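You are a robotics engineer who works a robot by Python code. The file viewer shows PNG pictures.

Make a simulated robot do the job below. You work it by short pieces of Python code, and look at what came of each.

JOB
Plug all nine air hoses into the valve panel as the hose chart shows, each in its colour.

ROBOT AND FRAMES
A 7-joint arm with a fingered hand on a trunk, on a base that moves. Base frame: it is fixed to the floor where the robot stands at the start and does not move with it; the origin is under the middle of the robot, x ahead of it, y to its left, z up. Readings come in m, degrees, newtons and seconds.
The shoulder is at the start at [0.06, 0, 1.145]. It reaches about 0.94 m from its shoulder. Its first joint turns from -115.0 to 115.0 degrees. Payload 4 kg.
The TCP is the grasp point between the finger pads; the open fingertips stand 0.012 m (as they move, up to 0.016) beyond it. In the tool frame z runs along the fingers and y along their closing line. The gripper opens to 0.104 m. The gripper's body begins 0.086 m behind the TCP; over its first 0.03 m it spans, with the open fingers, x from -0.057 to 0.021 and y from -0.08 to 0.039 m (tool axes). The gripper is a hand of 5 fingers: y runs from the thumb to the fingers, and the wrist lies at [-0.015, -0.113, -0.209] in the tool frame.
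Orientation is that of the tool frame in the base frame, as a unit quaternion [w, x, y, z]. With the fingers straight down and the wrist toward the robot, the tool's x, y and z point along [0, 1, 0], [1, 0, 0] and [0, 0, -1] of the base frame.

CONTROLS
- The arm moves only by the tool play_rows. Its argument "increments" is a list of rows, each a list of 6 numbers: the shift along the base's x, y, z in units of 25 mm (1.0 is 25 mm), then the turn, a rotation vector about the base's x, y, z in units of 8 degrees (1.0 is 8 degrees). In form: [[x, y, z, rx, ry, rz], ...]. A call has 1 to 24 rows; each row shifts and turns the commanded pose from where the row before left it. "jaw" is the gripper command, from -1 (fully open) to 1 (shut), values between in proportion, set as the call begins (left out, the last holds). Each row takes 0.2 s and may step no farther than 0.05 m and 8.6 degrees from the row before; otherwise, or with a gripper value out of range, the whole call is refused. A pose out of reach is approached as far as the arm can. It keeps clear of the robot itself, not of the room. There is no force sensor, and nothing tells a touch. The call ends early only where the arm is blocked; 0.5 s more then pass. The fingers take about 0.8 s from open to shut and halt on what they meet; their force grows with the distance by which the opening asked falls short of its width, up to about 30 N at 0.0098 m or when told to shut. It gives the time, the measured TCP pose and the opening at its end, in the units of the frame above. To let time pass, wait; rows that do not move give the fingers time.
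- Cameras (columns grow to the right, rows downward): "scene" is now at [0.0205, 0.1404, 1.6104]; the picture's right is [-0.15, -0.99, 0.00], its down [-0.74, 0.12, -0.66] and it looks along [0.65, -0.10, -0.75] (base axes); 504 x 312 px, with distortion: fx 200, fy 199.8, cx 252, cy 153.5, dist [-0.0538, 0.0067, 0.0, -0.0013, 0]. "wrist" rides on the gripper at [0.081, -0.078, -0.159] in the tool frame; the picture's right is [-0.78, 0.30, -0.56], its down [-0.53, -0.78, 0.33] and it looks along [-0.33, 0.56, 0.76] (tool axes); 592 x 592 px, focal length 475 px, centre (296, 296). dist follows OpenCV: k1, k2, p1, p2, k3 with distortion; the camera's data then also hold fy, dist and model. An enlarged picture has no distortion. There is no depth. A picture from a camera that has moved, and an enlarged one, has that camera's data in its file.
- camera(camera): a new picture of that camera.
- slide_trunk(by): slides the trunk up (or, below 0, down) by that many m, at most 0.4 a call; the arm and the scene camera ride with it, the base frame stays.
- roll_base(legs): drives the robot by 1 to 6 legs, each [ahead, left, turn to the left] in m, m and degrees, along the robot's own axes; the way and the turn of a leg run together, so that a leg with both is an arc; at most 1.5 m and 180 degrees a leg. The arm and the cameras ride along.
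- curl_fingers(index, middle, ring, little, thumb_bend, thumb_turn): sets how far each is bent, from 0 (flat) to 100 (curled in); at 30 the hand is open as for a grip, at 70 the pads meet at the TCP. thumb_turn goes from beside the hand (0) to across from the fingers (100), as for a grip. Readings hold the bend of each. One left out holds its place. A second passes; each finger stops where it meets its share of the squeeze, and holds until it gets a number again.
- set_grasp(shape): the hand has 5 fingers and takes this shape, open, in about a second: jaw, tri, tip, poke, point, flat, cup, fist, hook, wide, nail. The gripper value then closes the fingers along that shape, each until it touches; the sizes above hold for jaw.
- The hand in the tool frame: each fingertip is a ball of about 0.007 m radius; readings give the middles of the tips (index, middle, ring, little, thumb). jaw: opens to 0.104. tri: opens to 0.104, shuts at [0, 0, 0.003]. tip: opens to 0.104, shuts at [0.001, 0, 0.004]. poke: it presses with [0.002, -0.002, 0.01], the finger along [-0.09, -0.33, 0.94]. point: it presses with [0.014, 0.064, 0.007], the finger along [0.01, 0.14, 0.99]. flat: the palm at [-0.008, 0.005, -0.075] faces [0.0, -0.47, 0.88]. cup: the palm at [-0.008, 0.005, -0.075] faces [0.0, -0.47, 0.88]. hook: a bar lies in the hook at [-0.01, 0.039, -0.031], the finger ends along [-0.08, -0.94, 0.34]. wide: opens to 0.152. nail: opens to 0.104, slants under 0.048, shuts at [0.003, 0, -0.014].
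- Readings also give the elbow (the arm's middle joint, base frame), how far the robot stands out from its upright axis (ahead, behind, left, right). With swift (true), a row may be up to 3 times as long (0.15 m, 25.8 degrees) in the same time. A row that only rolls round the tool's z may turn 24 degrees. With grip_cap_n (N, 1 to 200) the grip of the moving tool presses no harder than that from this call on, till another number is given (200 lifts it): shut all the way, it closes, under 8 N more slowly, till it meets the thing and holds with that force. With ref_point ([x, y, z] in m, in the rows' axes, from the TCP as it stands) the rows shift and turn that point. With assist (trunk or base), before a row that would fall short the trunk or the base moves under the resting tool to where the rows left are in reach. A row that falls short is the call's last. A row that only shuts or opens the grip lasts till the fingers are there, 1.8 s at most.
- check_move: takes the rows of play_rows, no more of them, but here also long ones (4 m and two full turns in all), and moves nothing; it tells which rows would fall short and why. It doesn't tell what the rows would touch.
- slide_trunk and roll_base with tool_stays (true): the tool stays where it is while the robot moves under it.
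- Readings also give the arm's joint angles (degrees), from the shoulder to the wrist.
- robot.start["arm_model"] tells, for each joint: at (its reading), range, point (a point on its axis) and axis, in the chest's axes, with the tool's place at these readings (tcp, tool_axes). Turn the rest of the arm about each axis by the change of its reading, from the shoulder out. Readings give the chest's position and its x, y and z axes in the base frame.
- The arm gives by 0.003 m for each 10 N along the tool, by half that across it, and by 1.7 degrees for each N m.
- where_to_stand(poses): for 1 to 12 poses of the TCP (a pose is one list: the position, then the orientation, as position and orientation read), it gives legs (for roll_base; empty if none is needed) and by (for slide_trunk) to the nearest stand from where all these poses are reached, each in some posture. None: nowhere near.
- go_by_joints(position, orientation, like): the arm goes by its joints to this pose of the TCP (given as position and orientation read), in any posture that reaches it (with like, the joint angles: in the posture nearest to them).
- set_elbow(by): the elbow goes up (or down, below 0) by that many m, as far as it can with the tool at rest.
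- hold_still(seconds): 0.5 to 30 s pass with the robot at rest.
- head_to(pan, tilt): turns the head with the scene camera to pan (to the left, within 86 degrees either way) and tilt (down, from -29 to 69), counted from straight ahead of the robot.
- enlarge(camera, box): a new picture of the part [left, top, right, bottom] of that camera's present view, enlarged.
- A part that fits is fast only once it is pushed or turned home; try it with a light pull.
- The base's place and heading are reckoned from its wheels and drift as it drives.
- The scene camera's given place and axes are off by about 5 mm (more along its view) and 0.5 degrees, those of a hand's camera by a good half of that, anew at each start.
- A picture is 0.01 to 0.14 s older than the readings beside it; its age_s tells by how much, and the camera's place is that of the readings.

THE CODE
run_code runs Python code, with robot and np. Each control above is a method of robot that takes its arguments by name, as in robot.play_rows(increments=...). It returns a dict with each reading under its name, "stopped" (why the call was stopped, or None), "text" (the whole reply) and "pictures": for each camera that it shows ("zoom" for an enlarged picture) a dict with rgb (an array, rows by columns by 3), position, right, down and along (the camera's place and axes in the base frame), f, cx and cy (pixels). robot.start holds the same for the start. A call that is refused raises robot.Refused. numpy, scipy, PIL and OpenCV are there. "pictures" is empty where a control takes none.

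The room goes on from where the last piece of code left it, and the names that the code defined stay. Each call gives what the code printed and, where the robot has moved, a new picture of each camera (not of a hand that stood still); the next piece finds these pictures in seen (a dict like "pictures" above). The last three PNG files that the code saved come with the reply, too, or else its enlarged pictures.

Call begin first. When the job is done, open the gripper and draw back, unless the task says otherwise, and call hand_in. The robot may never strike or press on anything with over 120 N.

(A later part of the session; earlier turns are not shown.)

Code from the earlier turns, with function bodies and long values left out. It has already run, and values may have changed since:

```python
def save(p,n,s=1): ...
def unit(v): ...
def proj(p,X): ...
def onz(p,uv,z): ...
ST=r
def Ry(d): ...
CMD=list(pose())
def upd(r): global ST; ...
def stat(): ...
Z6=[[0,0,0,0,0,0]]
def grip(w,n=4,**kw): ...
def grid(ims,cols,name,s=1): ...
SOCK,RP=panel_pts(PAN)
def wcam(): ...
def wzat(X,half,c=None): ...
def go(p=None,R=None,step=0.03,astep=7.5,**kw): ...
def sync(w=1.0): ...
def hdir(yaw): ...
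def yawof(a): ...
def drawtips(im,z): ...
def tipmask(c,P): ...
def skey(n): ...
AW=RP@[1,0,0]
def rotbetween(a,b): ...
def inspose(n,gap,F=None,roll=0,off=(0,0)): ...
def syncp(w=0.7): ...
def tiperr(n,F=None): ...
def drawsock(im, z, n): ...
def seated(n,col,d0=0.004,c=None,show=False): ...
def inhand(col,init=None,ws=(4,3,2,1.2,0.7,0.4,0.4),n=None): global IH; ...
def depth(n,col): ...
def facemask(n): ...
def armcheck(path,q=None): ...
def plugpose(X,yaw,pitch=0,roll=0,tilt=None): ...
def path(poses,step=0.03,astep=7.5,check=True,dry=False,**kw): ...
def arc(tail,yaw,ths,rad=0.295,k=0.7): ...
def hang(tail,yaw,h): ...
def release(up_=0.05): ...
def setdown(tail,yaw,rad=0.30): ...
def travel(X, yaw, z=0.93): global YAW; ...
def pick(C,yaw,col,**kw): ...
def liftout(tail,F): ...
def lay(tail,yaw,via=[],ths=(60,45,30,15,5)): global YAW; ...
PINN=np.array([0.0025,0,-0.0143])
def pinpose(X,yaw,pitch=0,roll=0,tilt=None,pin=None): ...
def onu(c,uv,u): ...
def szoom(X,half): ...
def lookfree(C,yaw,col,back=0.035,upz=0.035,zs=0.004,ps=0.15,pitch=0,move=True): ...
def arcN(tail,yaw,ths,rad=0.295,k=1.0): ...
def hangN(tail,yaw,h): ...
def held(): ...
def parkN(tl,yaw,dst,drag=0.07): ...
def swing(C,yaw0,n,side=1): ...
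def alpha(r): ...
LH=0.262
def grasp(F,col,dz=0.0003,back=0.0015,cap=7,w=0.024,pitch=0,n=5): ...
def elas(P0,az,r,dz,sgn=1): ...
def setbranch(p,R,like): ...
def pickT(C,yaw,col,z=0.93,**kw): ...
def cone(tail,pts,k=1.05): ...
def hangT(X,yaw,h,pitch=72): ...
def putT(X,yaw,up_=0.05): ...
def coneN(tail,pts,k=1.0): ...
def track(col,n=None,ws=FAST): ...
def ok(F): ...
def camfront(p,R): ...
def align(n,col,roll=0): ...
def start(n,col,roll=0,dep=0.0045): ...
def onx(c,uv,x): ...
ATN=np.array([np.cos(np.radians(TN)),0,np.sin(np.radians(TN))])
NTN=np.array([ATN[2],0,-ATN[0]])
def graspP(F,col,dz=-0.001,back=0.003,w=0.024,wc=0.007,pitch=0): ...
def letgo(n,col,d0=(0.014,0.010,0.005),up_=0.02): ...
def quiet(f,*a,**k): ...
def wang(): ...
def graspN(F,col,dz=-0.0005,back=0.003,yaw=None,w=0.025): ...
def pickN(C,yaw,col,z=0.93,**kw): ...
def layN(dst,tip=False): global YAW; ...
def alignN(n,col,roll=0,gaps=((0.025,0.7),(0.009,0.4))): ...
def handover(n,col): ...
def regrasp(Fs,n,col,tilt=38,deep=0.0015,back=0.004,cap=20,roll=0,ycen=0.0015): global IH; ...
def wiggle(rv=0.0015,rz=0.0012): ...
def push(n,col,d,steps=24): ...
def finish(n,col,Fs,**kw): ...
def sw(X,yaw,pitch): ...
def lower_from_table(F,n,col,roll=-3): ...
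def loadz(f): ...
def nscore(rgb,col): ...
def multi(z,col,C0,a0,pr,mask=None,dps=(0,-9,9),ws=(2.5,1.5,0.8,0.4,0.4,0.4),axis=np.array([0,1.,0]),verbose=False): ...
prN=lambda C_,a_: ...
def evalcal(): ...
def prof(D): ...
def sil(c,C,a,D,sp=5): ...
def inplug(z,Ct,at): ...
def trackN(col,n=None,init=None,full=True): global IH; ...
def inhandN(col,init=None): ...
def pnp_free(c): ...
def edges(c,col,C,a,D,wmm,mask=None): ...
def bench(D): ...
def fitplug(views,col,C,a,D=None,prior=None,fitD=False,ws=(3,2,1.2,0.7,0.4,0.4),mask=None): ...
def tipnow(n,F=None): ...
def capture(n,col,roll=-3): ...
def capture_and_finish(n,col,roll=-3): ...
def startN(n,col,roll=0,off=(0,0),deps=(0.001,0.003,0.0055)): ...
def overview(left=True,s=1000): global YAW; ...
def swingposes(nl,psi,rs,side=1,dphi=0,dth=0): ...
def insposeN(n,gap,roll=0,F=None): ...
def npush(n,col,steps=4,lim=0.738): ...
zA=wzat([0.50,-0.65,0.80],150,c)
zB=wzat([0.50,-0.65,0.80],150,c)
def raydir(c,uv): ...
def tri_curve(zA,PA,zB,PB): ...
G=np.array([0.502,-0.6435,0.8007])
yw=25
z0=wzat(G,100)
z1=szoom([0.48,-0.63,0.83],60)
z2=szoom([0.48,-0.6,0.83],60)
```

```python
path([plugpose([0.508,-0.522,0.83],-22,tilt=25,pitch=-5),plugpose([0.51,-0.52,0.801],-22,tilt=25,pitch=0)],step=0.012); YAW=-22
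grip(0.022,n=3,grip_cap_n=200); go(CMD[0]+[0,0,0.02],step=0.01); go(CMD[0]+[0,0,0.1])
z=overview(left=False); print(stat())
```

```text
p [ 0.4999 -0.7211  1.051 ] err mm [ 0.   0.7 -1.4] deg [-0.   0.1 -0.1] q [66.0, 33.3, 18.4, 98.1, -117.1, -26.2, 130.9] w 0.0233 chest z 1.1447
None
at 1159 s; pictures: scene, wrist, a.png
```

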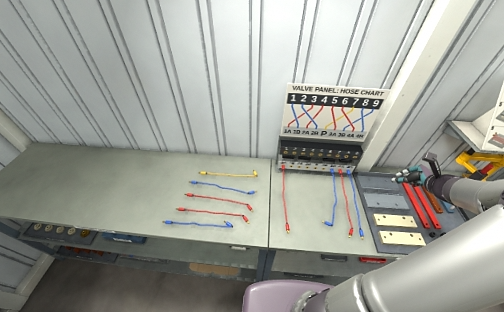

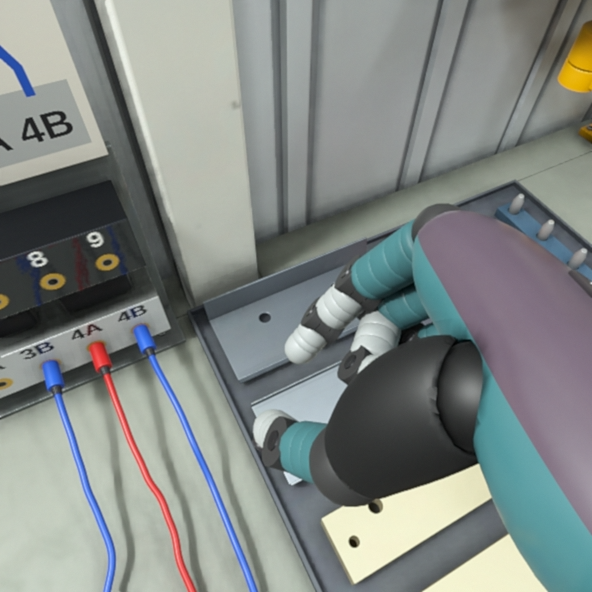

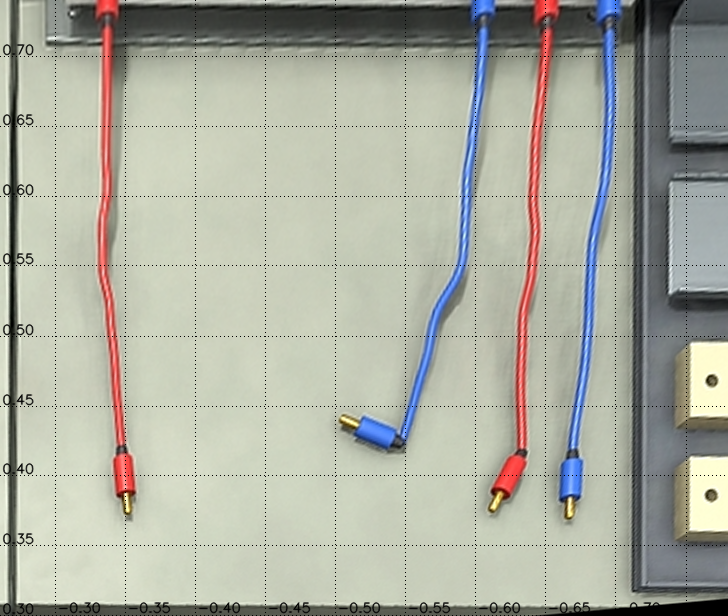

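```python
F,F2=pickN([0.432,-0.53],70,'b'); ims=[F['im'],F2['im']]
for cap in (9,14,20,30):
    r=upd(robot.play_rows(increments=Z6*4,jaw=1,grip_cap_n=cap)); print(cap,{k:np.round(ST[k],4).tolist() for k in ST if 'bend' in k.lower() or 'finger' in k.lower() or 'tip' in k.lower()}); F=trackN('b',full=False); ims.append(F['im'])
    if not ok(F) or F['up']<-2: break
grid(ims,3,'a.png',0.55)
```

```text
plug [ 0.4304 -0.5277  0.7884] yaw 67.4 pitch -0.1 inl 154 157 med 0.018
nail fwd 2.9 side -1.2 up -0.5 | pitch -0.4 side -2.7 | inl 176/179 w 0.0083
nail fwd 3.0 side -1.3 up -0.5 | pitch -0.7 side -1.9 | inl 176/180 w 0.0082
9 {'bend': [74.0, 98.0, 100.0, 100.0, 50.0, 100.0], 'fingertips': [[0.0032, 0.0098, -0.0127], [-0.0077, -0.0032, -0.0551], [-0.0248, -0.0062, -0.0619], [-0.0365, -0.0057, -0.0685], [0.0027, -0.014, -0.0151]]}
nail fwd 3.1 side -1.2 up -0.8 | pitch -0.5 side -2.4 | inl 176/181 w 0.0074
14 {'bend': [74.0, 100.0, 100.0, 100.0, 50.0, 100.0], 'fingertips': [[0.0032, 0.0098, -0.0127], [-0.0073, -0.0033, -0.0578], [-0.0252, -0.004, -0.0641], [-0.0369, -0.0052, -0.0698], [0.0027, -0.014, -0.0151]]}
nail fwd 2.9 side -1.4 up -0.9 | pitch -0.7 side -2.8 | inl 175/181 w 0.0071
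20 {'bend': [74.0, 100.0, 100.0, 100.0, 50.0, 100.0], 'fingertips': [[0.0052, 0.0101, -0.0133], [-0.0073, -0.0033, -0.0578], [-0.0252, -0.004, -0.0641], [-0.0369, -0.0052, -0.0698], [0.0027, -0.014, -0.0151]]}
nail fwd 3.4 side -1.4 up -0.4 | pitch 0.6 side -5.4 | inl 178/179 w 0.0069
30 {'bend': [75.0, 100.0, 100.0, 100.0, 50.0, 100.0], 'fingertips': [[0.0036, 0.0086, -0.0133], [-0.0073, -0.0033, -0.0578], [-0.0252, -0.004, -0.0641], [-0.0369, -0.0052, -0.0698], [0.0028, -0.0136, -0.0153]]}
nail fwd 2.9 side -1.3 up -0.6 | pitch -0.0 side -2.5 | inl 172/179 w 0.0067
at 1175 s; pictures: scene, wrist, a.png
```

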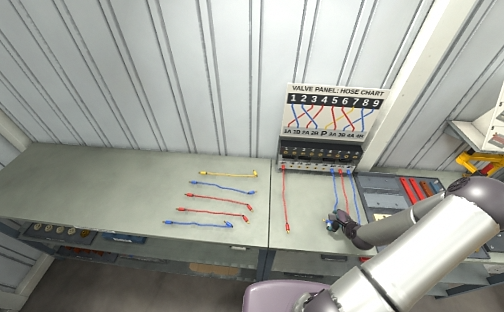

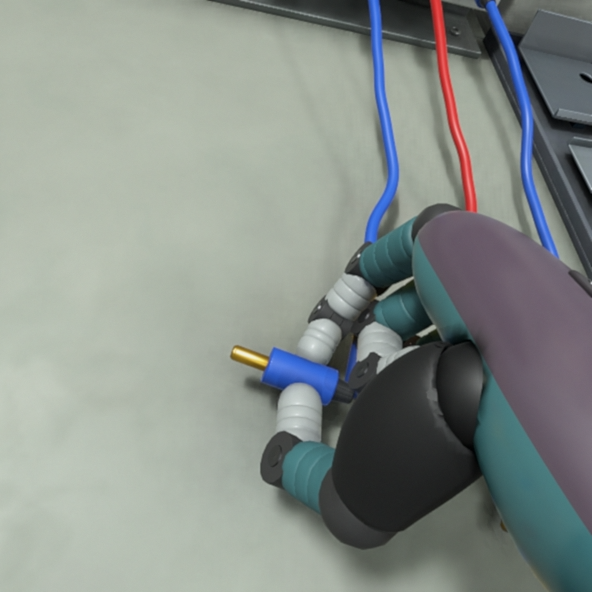

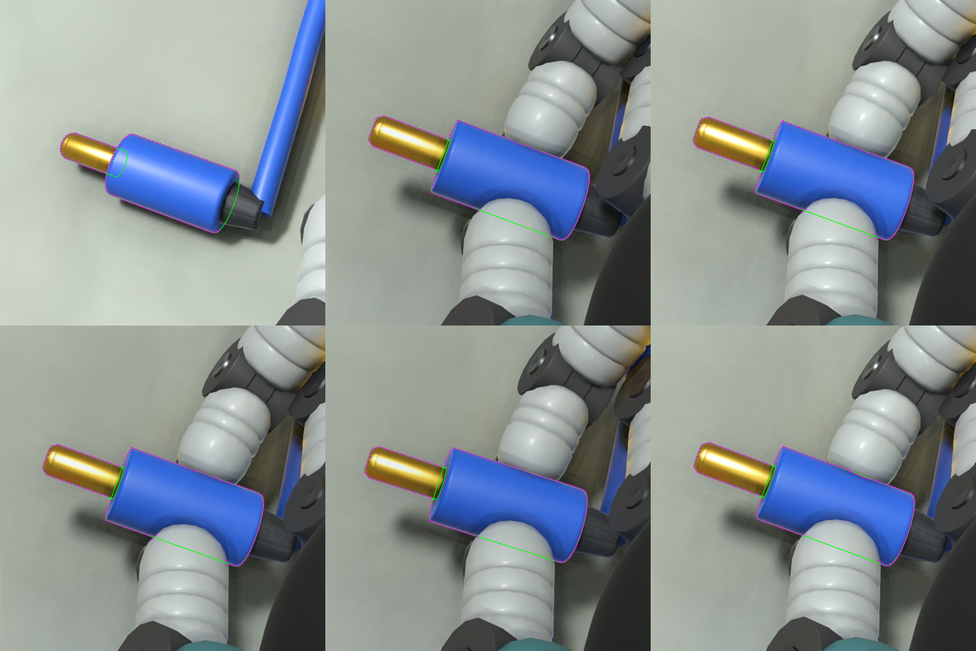

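```python
def swing2(nl,yaw0,psi=(20,35,42,45,45,45,45),rs=(0.97,0.93,0.87,0.8,0.7,0.6,0.55),dphi=(0,0,0,0,-2,-5,-8)):
    P0=SOCK[skey(nl)]-AW*0.035; out=[]
    for r,ps,dp in zip(rs,psi,dphi):
        e=np.array([0,np.cos(np.radians(ps)),np.sin(np.radians(ps))]); al=alpha(r); ph=al+dp; th=ph+al
        col_=P0+r*LH*(np.cos(np.radians(ph))*np.array([-1.,0,0])+np.sin(np.radians(ph))*e)
        a=np.cos(np.radians(th))*np.array([-1.,0,0])+np.sin(np.radians(th))*e
        yw=yawof(a); yw=yw%360 if yw<-90 else yw; pt=np.degrees(np.arcsin(a[2]))
        if yw>yaw0: pt*=max(0.3,np.cos(np.radians(yw-yaw0))); yw=yaw0
        a=hdir(yw)*np.cos(np.radians(pt))+[0,0,np.sin(np.radians(pt))]
        out.append(pinpose(col_+0.019*a,yw,pitch=pt))
    return out
def follow(PP,col,step=0.02,astep=6,pmax=16):
    ims=[]
    for P_ in PP:
        path([P_],step=step,astep=astep); F=trackN(col,full=False); ims.append(F['im'])
        if not ok(F) or F['pitch']>pmax: print('HALT'); return ims,False
    global YAW; YAW=yawof(CMD[1]@ATN); return ims,True
upd(robot.play_rows(increments=Z6*2,jaw=1,grip_cap_n=20))
SW=swing2('3B',67); print([(p.round(3),round(yawof(R@ATN))) for p,R in SW])
ims,g=follow(SW,'b'); print(stat()); grid(ims,4,'a.png',0.4)
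```

```text
[(array([ 0.444, -0.48 ,  0.854]), 67), (array([ 0.474, -0.457,  0.901]), 67), (array([ 0.515, -0.445,  0.94 ]), 67), (array([ 0.556, -0.441,  0.959]), 67), (array([ 0.61 , -0.449,  0.953]), 42), (array([ 0.646, -0.466,  0.937]), 25), (array([ 0.655, -0.476,  0.928]), 19)]
nail fwd 3.6 side -1.2 up -0.9 | pitch 1.2 side -4.9 | inl 172/177 w 0.0068
nail fwd 3.6 side -1.2 up -1.0 | pitch 1.1 side -4.8 | inl 168/177 w 0.0068
nail fwd 3.8 side -1.3 up -0.9 | pitch 1.4 side -4.1 | inl 165/174 w 0.0068
nail fwd 4.6 side -1.5 up -0.8 | pitch 3.5 side -1.8 | inl 161/176 w 0.0070
nail fwd 4.2 side -1.6 up -1.5 | pitch 2.1 side 3.3 | inl 151/172 w 0.0056
nail fwd 3.7 side -1.5 up -2.0 | pitch 1.9 side 0.4 | inl 152/176 w 0.0057
nail fwd 3.6 side -1.4 up -2.3 | pitch 2.1 side 0.2 | inl 155/175 w 0.0064
p [ 0.6579 -0.4754  0.9275] err mm [ 2.4  0.6 -0.3] deg [ 0.1 -0.1  0.1] q [17.8, 48.6, 16.6, 101.5, 53.7, -33.6, 9.5] w 0.0064 chest z 1.146
None
at 1187 s; pictures: scene, wrist, a.png
```

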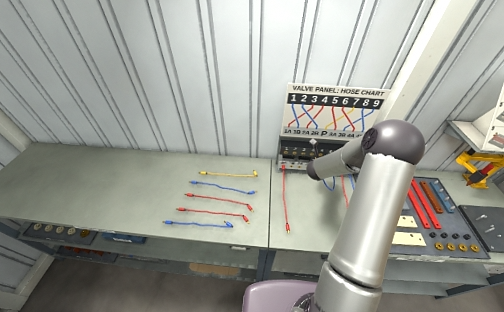

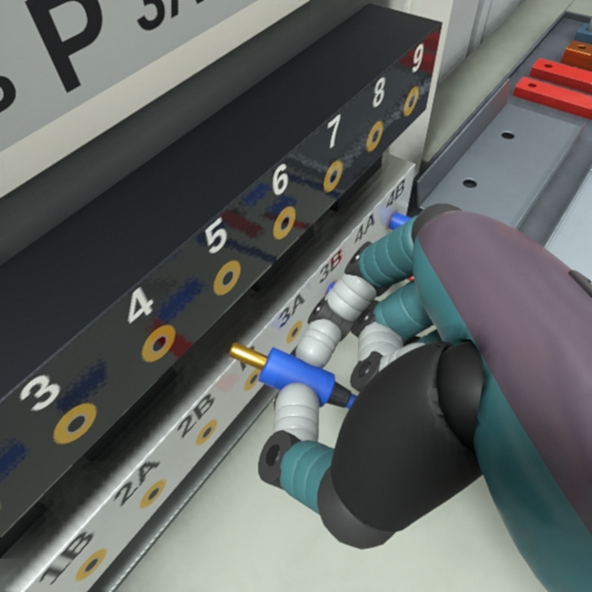

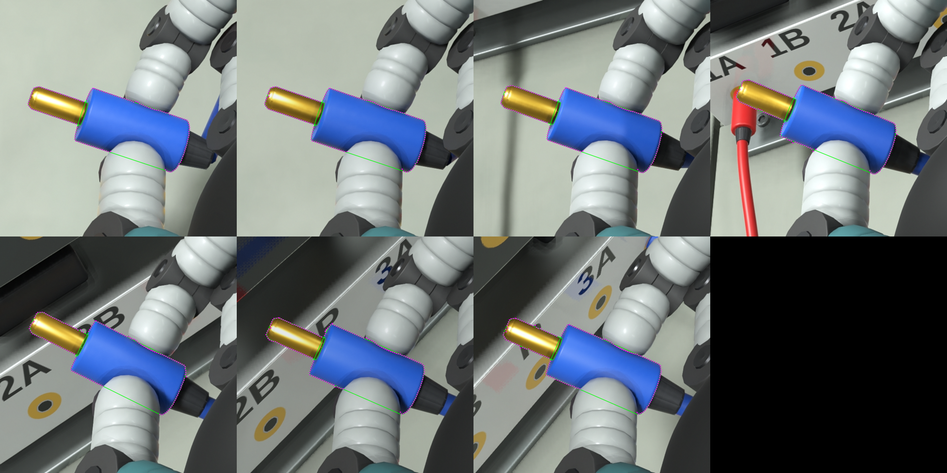

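```python
upd(robot.play_rows(increments=Z6*2,jaw=1,grip_cap_n=5)); F=trackN('b',full=False); ims=[F['im']]
ims2,g=follow([pinpose([0.648,-0.49,0.935],12,pitch=15)],'b'); ims+=ims2
upd(robot.hold_still(seconds=3)); F=trackN('b',full=False); ims.append(F['im'])
grid(ims,3,'a.png',0.55); print(ST['fingertips'],ST['bend'])
```

```text
nail fwd 3.4 side -1.3 up -2.5 | pitch 1.8 side -0.7 | inl 161/175 w 0.0074
nail fwd 3.3 side -1.2 up -2.8 | pitch 2.8 side -1.4 | inl 159/175 w 0.0076
nail fwd 3.3 side -1.2 up -2.8 | pitch 2.8 side -1.4 | inl 157/175 w 0.0076
[[0.0033, 0.0099, -0.013], [-0.0086, -0.0036, -0.0539], [-0.0252, -0.0061, -0.0605], [-0.0375, -0.0074, -0.0674], [0.0018, -0.0137, -0.015]] [74.0, 97.0, 99.0, 100.0, 50.0, 100.0]
at 1192 s; pictures: scene, wrist, a.png
```

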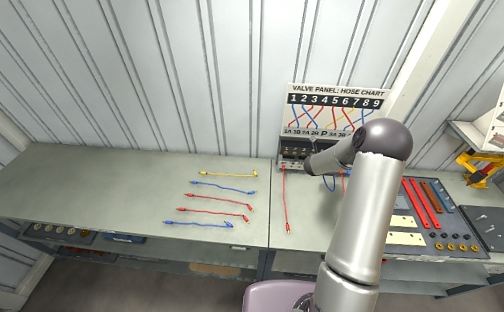

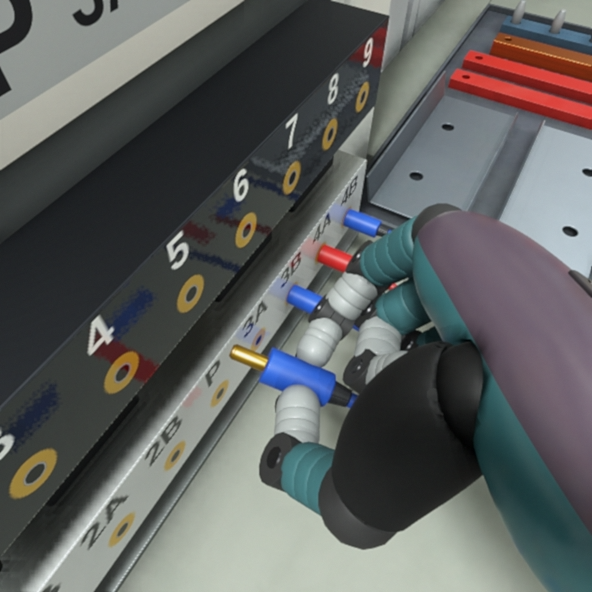

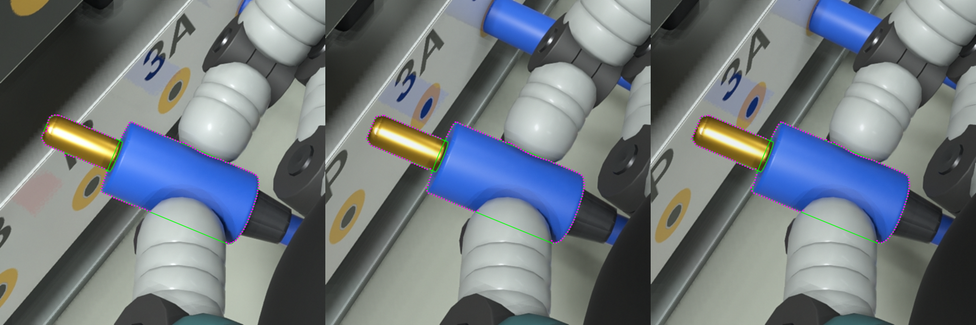

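```python
ims=[]
for cap in (10,16,24):
    r=upd(robot.play_rows(increments=Z6*2,jaw=1,grip_cap_n=cap)); F=trackN('b',full=False); ims.append(F['im']); print(cap,ST['fingertips'][0],ST['fingertips'][4])
    if not held() or F['up']<-3.9: break
upd(robot.play_rows(increments=Z6*2,jaw=1,grip_cap_n=5)); F=trackN('b',full=False); ims.append(F['im'])
grid(ims,4,'a.png',0.45)
```

```text
nail fwd 3.4 side -1.2 up -2.6 | pitch 3.2 side -2.5 | inl 157/174 w 0.0075
10 [0.0038, 0.0107, -0.0129] [0.0018, -0.0137, -0.015]
nail fwd 3.4 side -1.1 up -2.5 | pitch 3.3 side -2.5 | inl 154/173 w 0.0073
16 [0.0038, 0.0107, -0.0129] [0.0024, -0.0128, -0.0147]
nail fwd 3.2 side -1.2 up -2.5 | pitch 2.9 side -1.6 | inl 150/172 w 0.0066
24 [0.0024, 0.0091, -0.0129] [0.0024, -0.0128, -0.0147]
nail fwd 3.4 side -1.4 up -3.2 | pitch 3.5 side -3.3 | inl 156/174 w 0.0064
at 1195 s; pictures: scene, wrist, a.png
```

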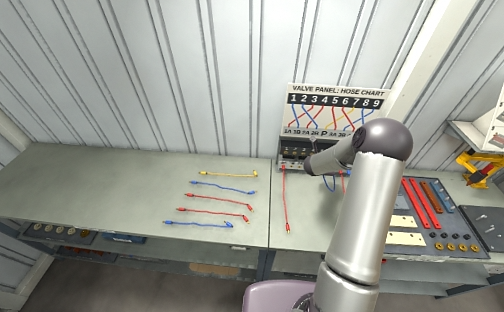

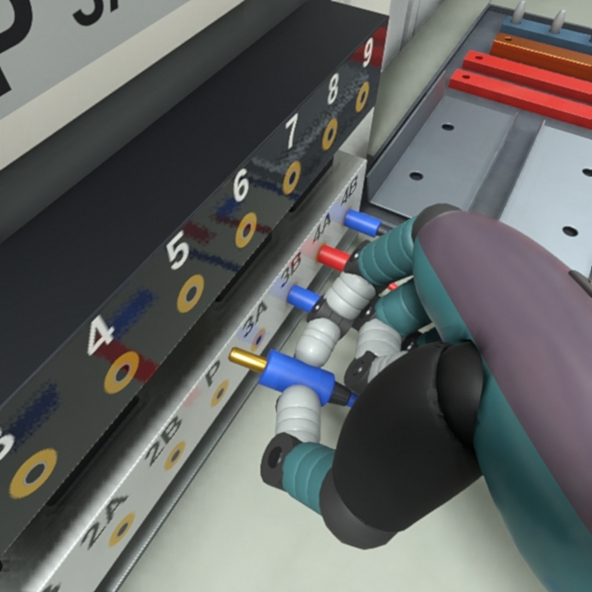

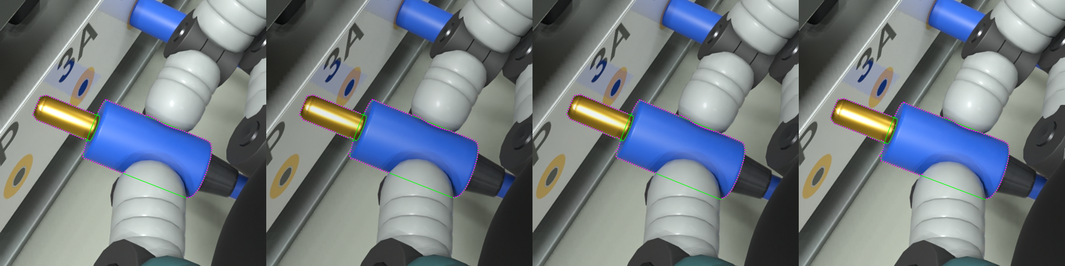

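```python
upd(robot.play_rows(increments=Z6*2,jaw=1,grip_cap_n=10))
PP=[pinpose([0.652,-0.53,0.95],6,pitch=12),pinpose([0.652,-0.58,0.955],0,pitch=9,roll=2),pinpose([0.652,-0.625,0.95],0,pitch=6,roll=4),pinpose([0.652,-0.666,0.938],0,pitch=3,roll=4)]
ims,g=follow(PP,'b',step=0.015,astep=5); print(stat())
if g:
    TWU=21
    print(camfront(*insposeN('9',-0.018,roll=4)))
    for gap in (0.022,0.010,0.003,0.003):
        p,R=insposeN('9',gap,4); go(p,R,step=0.006,astep=4); c,k,d=syncp(0.4); F=trackN('b'); e=tiperr('9')
        if not ok(F): break
    save(drawsock(F['im'],F['views'][0],'9'),'a.png'); print(stat())
```

```text
nail fwd 3.9 side -1.7 up -3.0 | pitch 4.0 side -2.5 | inl 157/174 w 0.0062
nail fwd 3.9 side -1.7 up -3.0 | pitch 4.1 side -2.6 | inl 160/174 w 0.0062
nail fwd 3.9 side -1.7 up -3.1 | pitch 4.7 side -2.6 | inl 157/174 w 0.0062
nail fwd 3.9 side -1.6 up -3.1 | pitch 7.2 side -2.9 | inl 148/172 w 0.0061
p [ 0.6569 -0.665   0.9242] err mm [1.7 0.  0.3] deg [-0.2 -0.1  0.4] q [31.3, 55.5, 18.2, 77.5, 104.4, -37.1, -47.7] w 0.0061 chest z 1.1441
None
0.7422795014185474
nail fwd 4.0 side -1.7 up -3.0 | pitch 8.1 side -3.4 | inl 143/172 w 0.0061
  tip rel socket u -21.6 v 0.6 z 0.7 | yaw 0.6 pitch 9.2
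nail fwd 3.9 side -1.6 up -3.2 | pitch 7.5 side -3.3 | inl 140/173 w 0.0061
  tip rel socket u -9.6 v 0.4 z -0.3 | yaw 0.0 pitch 8.6
nail fwd 4.3 side -2.4 up -1.5 | pitch 9.3 side -4.5 | inl 129/166 w 0.0061
  tip rel socket u -2.7 v 1.3 z 2.8 | yaw 1.1 pitch 10.2
nail fwd 4.1 side -1.9 up -2.6 | pitch 9.0 side -4.1 | inl 137/166 w 0.0061
  tip rel socket u -2.9 v -0.5 z -1.5 | yaw -0.4 pitch 9.9
p [ 0.679  -0.6672  0.9186] err mm [ 1.  -0.4 -0.6] deg [-0.1  0.  -0.1] q [30.1, 60.3, 20.7, 68.1, 110.1, -45.0, -53.1] w 0.0061 chest z 1.1441
None
at 1206 s; pictures: scene, wrist, a.png
```

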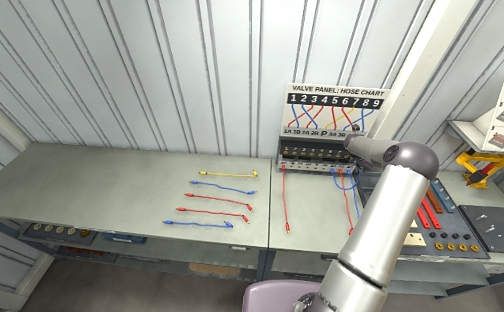

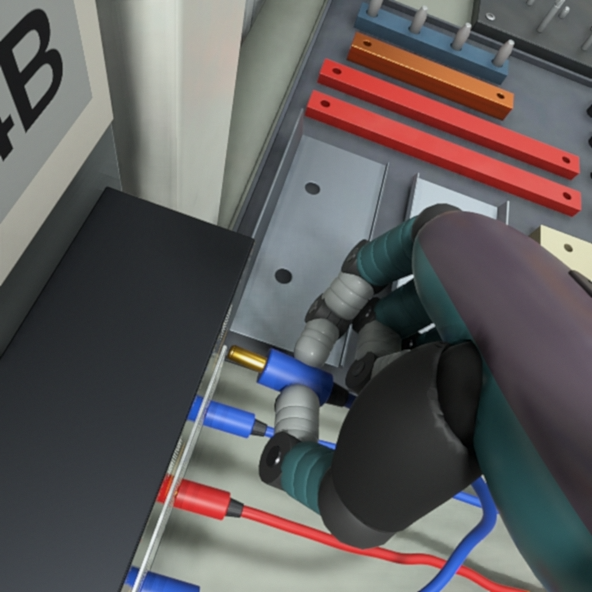

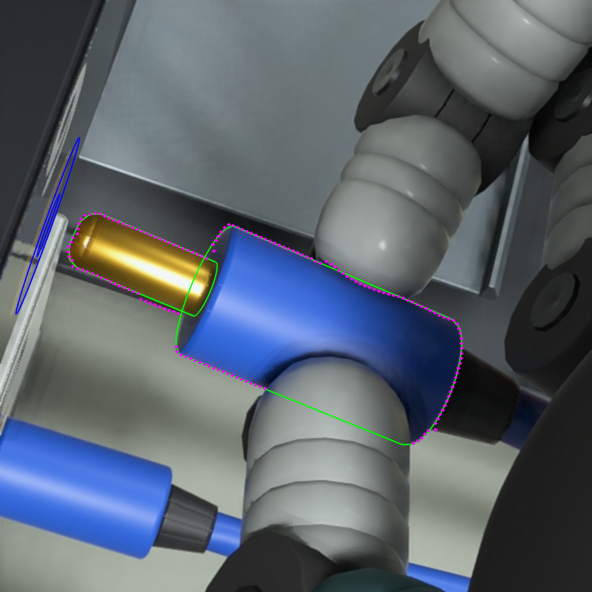

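```python
def mkF(fwd,side,up,pitch,sd):
    C=PINN+(ATN*fwd+NTN*up)*1e-3; C[1]=PINN[1]+side*1e-3
    a=(ATN*np.cos(np.radians(pitch))+NTN*np.sin(np.radians(pitch)))*np.cos(np.radians(sd))+np.array([0,1,0])*np.sin(np.radians(sd))
    return dict(C=C,a=a,pitch=pitch,fwd=fwd,up=up,side=sd,inl=100)
upd(robot.play_rows(increments=Z6*2,jaw=1,grip_cap_n=5))
Fs_=[trackN('b',init=(mkF(3.9,-1.6,-3.1,7.7,-3.3)['C'],mkF(3.9,-1.6,-3.1,7.7,-3.3)['a'])) for i in range(3)]
```

```text
nail fwd 3.7 side -1.6 up -3.3 | pitch 8.3 side -2.6 | inl 136/163 w 0.0063
nail fwd 3.7 side -1.6 up -3.3 | pitch 8.5 side -2.7 | inl 135/162 w 0.0063
nail fwd 3.7 side -1.6 up -3.3 | pitch 8.5 side -2.7 | inl 135/162 w 0.0063
at 1206 s; pictures: scene, wrist, 1693_zoom.png, 1694_zoom.png, 1695_zoom.png
```

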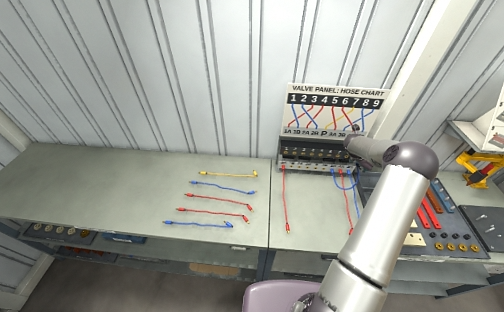

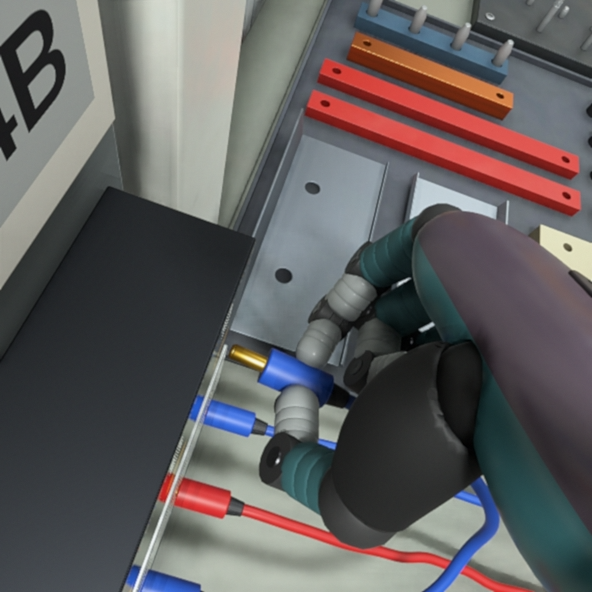

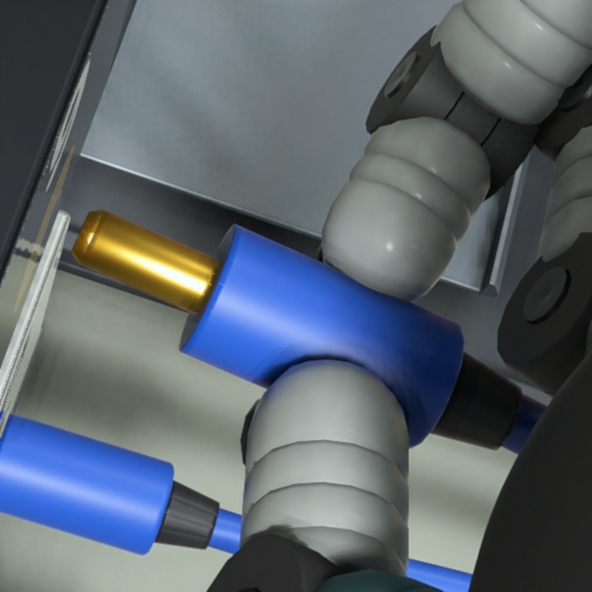

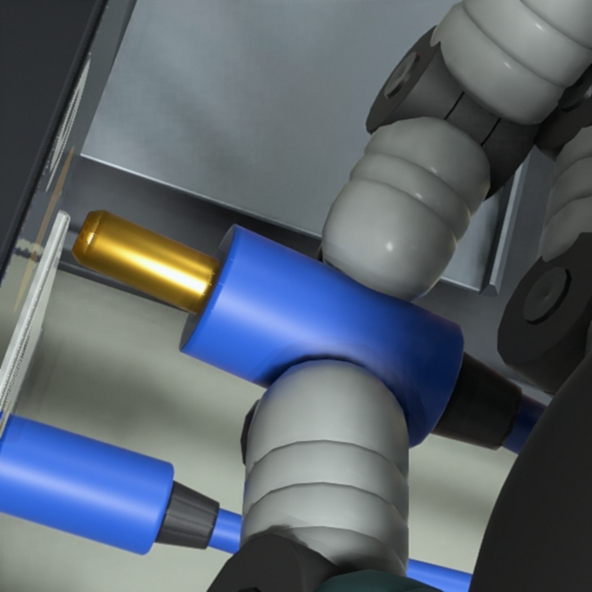

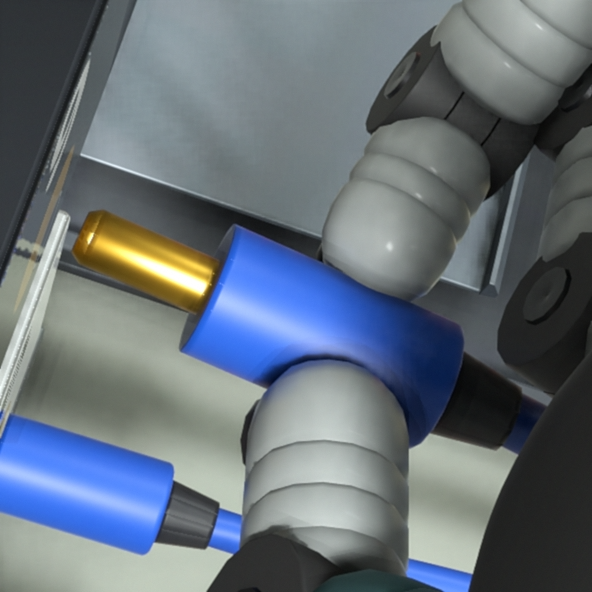

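```python
IH=mkF(3.7,-1.6,-3.25,8.2,-2.8); F0=dict(IH)
go(*insposeN('9',0.003,4),step=0.004); sync(0.3); go(*insposeN('9',0.002,4),step=0.004)
d,im=startN('9','b',roll=4,deps=(0.001,0.003,0.0048)); print(d); ims=[im]
def pinchpt(F):
    # point of the plug axis that lies between the fingertips (tool frame)
    return F['C']-F['a']*((F['C']-PINN)@F['a'])
def levelN(n,col,F,below=0.0007,adv=0.0005):
    Pp=CMD[0]+CMD[1]@pinchpt(F); e=RP.T@(Pp-SOCK[skey(n)]); print('  pinch off axis v %.1f z %.1f'%(e[1]*1e3,e[2]*1e3))
    go(CMD[0]+RP@[adv,-e[1],-e[2]-below],step=0.0015)
    G=trackN(col,n,full=True); e,lag=tipnow(n); a=RP.T@CMD[1]@G['a']; print('  depth',e.round(1),'lag',lag.round(1),'world pitch %.1f yaw %.1f'%(np.degrees(np.arcsin(a[2])),yawof(a)))
    return drawsock(G['im'],G['views'][0],n)
if d is not None: ims.append(levelN('9','b',F0))
grid(ims,2,'a.png',0.8)
```

```text
nail fwd 3.9 side -2.2 up -2.1 | pitch 10.4 side -3.2 | inl 91/110 w 0.0063
  cmd 1.0 depth [1.3 0.3 3.5] lag [ 0.3 -0.   1.3]
nail fwd 3.7 side -2.1 up -2.4 | pitch 10.1 side -3.8 | inl 99/112 w 0.0063
  cmd 3.0 depth [2.1 1.1 2.5] lag [-0.8  0.5  0.8]
nail fwd 3.0 side -1.8 up -3.2 | pitch 9.9 side -5.1 | inl 106/124 w 0.0065
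  cmd 4.8 depth [3.1 1.2 1.1] lag [-1.   0.2  0.3]
3.07913897235293
  pinch off axis v 0.0 z -4.8
nail fwd 2.3 side -1.0 up -4.9 | pitch 0.2 side -2.4 | inl 99/122 w 0.0066
  depth [ 3.1  0.2 -1.8] lag [-1.1  0.7 -0.3] world pitch 1.2 yaw 0.2
at 1211 s; pictures: scene, wrist, a.png
```

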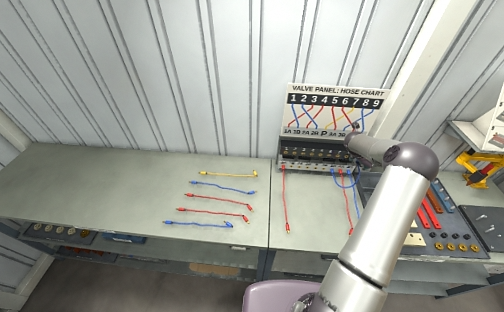

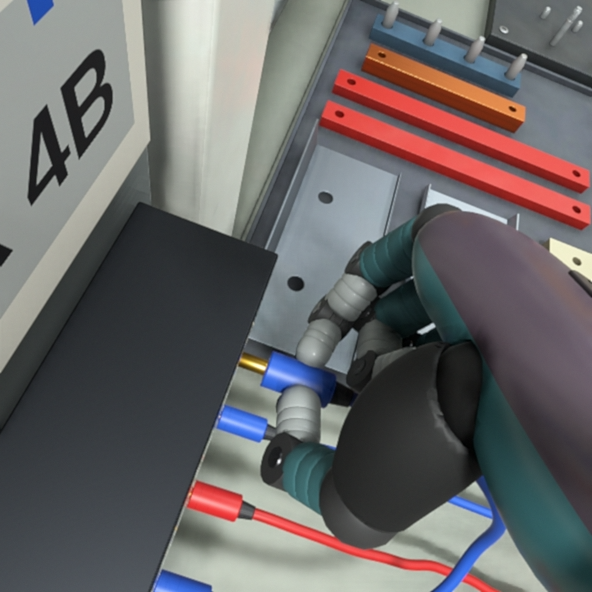

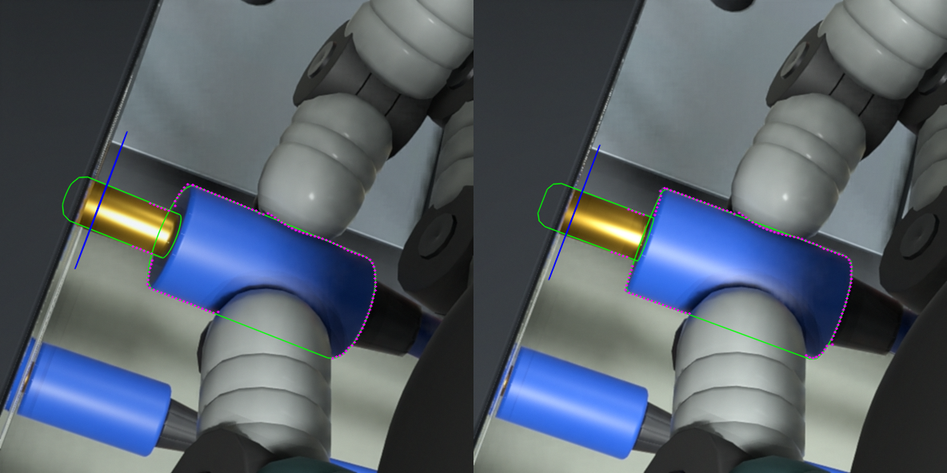

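```python
def npush(n,col,steps=6,lim=0.741,dz=-0.00015):
    ims=[]
    for k in range(steps):
        if camfront(CMD[0]+AW*0.0015,CMD[1])>lim:
            Pp=CMD[0]+CMD[1]@PINN; Q=RP@Ry(-2.0)@RP.T; go(Pp+Q@(CMD[0]-Pp),Q@CMD[1],astep=1); print('  tilted 2 deg')
        go(CMD[0]+AW*0.0015+[0,0,dz]); F,_=quiet(trackN,col,n,full=False); e,lag=tipnow(n)
        print('  depth',e.round(1),'lag',lag.round(1),'fwd %.1f up %.1f pitch %.1f side %.1f inl %d w %.4f'%(F['fwd'],F['up'],F['pitch'],F['side'],F['inl'],ST['grip_width']))
        ims.append(drawsock(F['im'],F['views'][0],n))
        if not held() or F['fwd']<-1.5 or lag[0]<-5.5: break
    return ims
upd(robot.play_rows(increments=Z6*3,jaw=1,grip_cap_n=30)); print(camfront(*CMD))
ims=npush('9','b',4); grid(ims,4,'a.png',0.5)
```

```text
0.7296525438753964
  depth [ 5.1  0.3 -0.7] lag [-1.1  1.1  0.9] fwd 2.7 up -3.6 pitch -2.7 side -0.4 inl 96 w 0.0048
  depth [ 5.9 -0.3 -1.1] lag [-1.8  0.5  0.3] fwd 2.8 up -3.2 pitch -2.9 side -0.1 inl 97 w 0.0048
  depth [ 7.4 -0.1 -0.8] lag [-1.7  0.8  1. ] fwd 2.7 up -3.3 pitch -2.9 side -0.1 inl 98 w 0.0048
  depth [8.7 1.3 0.6] lag [-2.2  1.4  0.5] fwd 2.9 up -2.6 pitch -0.3 side -1.3 inl 110 w 0.0048
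at 1214 s; pictures: scene, wrist, a.png
```

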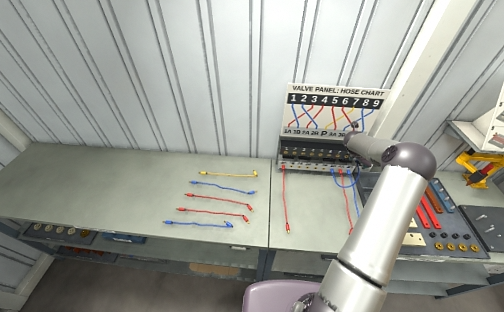

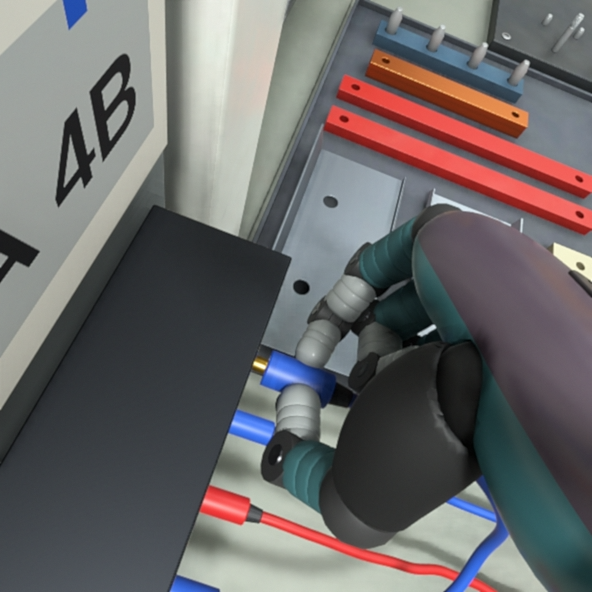

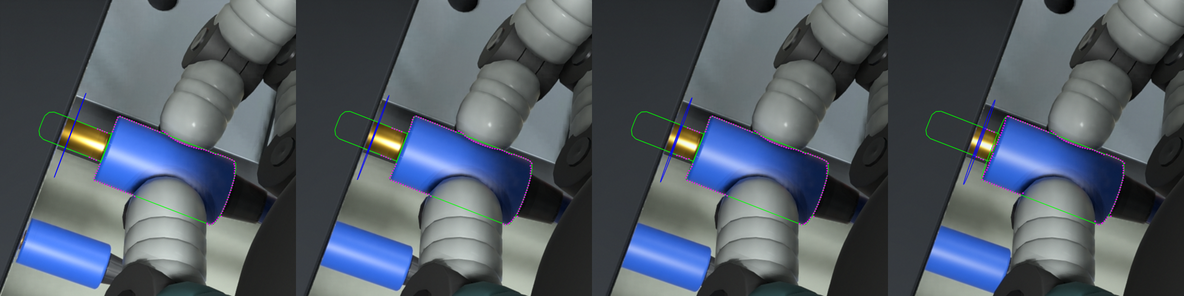

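```python
ims=npush('9','b',5,lim=0.738); grid(ims,5,'a.png',0.42); print(camfront(*CMD))
```

```text
depth [ 8.9  0.5 -1.1] lag [-3.1  1.3  0.5] fwd 2.5 up -3.7 pitch -1.2 side -0.9 inl 93 w 0.0048
  tilted 2 deg
  depth [ 9.4 -0.1 -0. ] lag [-3.8  0.6  1.2] fwd 2.2 up -3.4 pitch -3.1 side -1.3 inl 95 w 0.0048
  depth [10.5 -0.3 -1.3] lag [-3.1  0.4 -0.7] fwd 1.2 up -4.3 pitch 0.5 side -2.8 inl 93 w 0.0048
  depth [12.6 -0.9 -1.4] lag [-2.1 -0.1 -0.6] fwd 0.7 up -4.0 pitch -0.1 side -2.3 inl 82 w 0.0048
  depth [12.9 -0.  -1.4] lag [-3.3  1.   0.2] fwd 0.6 up -3.8 pitch -1.9 side -1.7 inl 80 w 0.0048
0.7372978134815704
at 1218 s; pictures: scene, wrist, a.png
```

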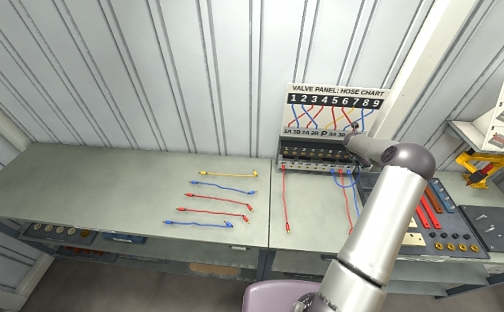

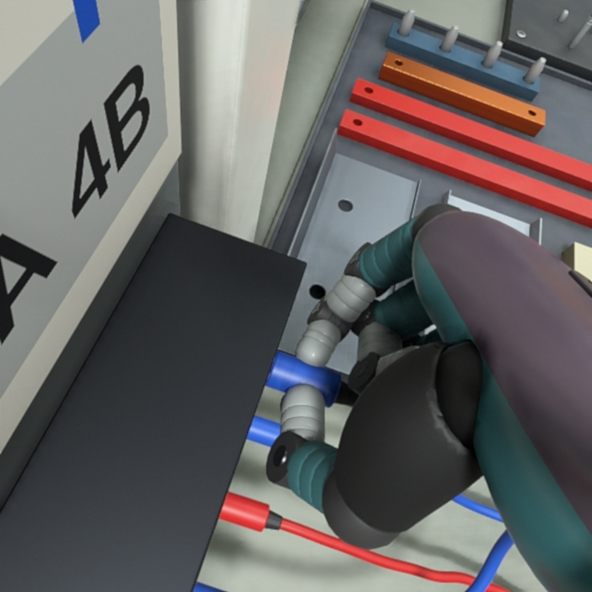

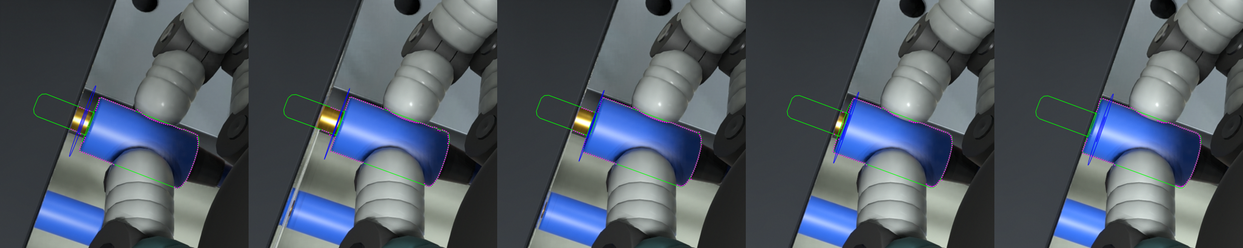

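```python
ims=npush('9','b',2,lim=0.739)
e,lag=tipnow('9'); go(CMD[0]-AW*(max(0,-lag[0]*1e-3)+0.001),step=0.003); F=trackN('b','9',full=False); print(tipnow('9'))
def letgoN(n,col,d0=(0.014,0.010)):
    grip(0.021,n=3,grip_cap_n=200); sync(0.6)
    go(CMD[0]+[-0.008,0,0.018],step=0.01)
    go(*pinpose(SOCK[skey(n)]+[-0.06,0,0.04],0,tilt=33),step=0.02)
    return seated(n,col,list(d0))
Fs=letgoN('9','b'); grid(ims+[Fs['im']],3,'a.png',0.6)
```

```text
depth [14.3  1.1  2.6] lag [-3.7  0.7  0.5] fwd 1.2 up -2.1 pitch 2.6 side -3.8 inl 75 w 0.0048
  tilted 2 deg
  depth [13.9  0.8  1.4] lag [-5.8  0.6 -0.5] fwd 1.2 up -1.5 pitch -0.8 side -2.5 inl 88 w 0.0044
nail fwd 2.3 side -2.4 up 0.2 | pitch -0.3 side -2.2 | inl 90/111 w 0.0047
(array([14.5348,  2.0436,  3.7068]), array([ 0.8049,  1.2843, -0.3041]))
9 depth 13.7 v 0.6 z -0.5 yaw -0.9 pitch -1.0 inl 89/89
at 1225 s; pictures: scene, wrist, a.png
```

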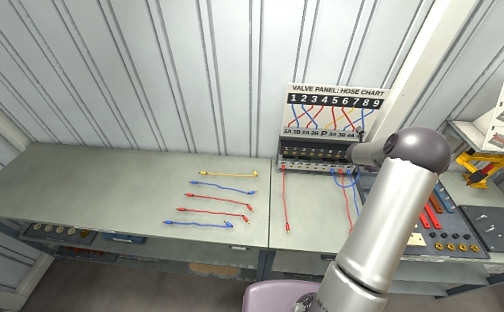

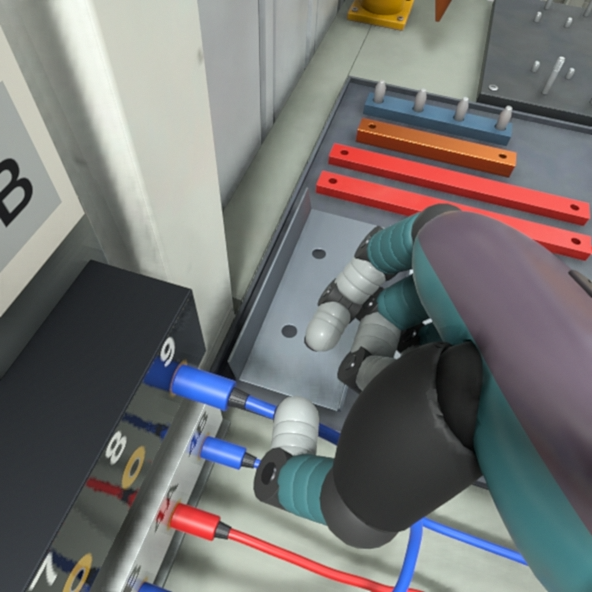

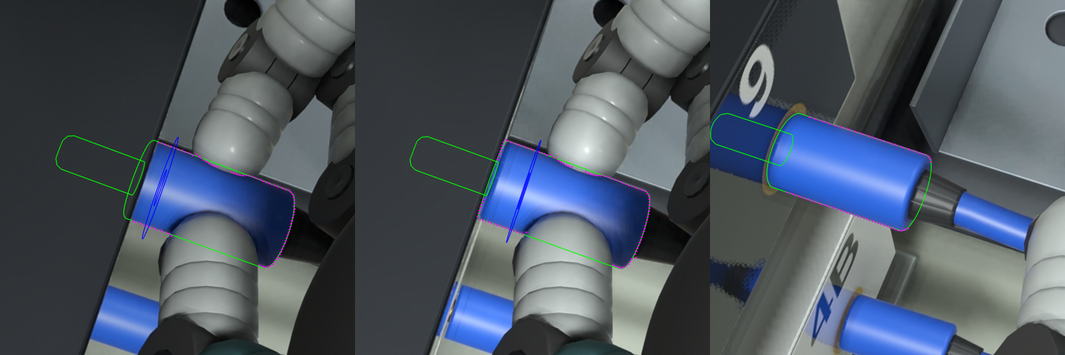

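```python
Fa=seated('4B','b',[0.014,0.012]); Fb=seated('4A','r',[0.014,0.012]); grid([Fa['im'],Fb['im']],2,'c.png',0.7)
go(CMD[0]+[-0.03,0,0.08]); YAW=0
z=overview(left=False); save(z,'b.png',1.6); print(stat())
```

```text
4B depth 13.7 v 0.7 z 0.3 yaw 1.3 pitch 1.6 inl 61/65
4A depth 13.6 v 0.6 z 0.3 yaw 1.4 pitch 1.5 inl 64/71
p [ 0.4994 -0.7223  1.054 ] err mm [0.7 0.4 0.3] deg [ 0.  0. -0.] q [65.7, 33.2, 18.0, 97.8, -118.0, -26.7, 131.8] w 0.0221 chest z 1.145
None
at 1232 s; pictures: scene, wrist, c.png, a.png, b.png
```

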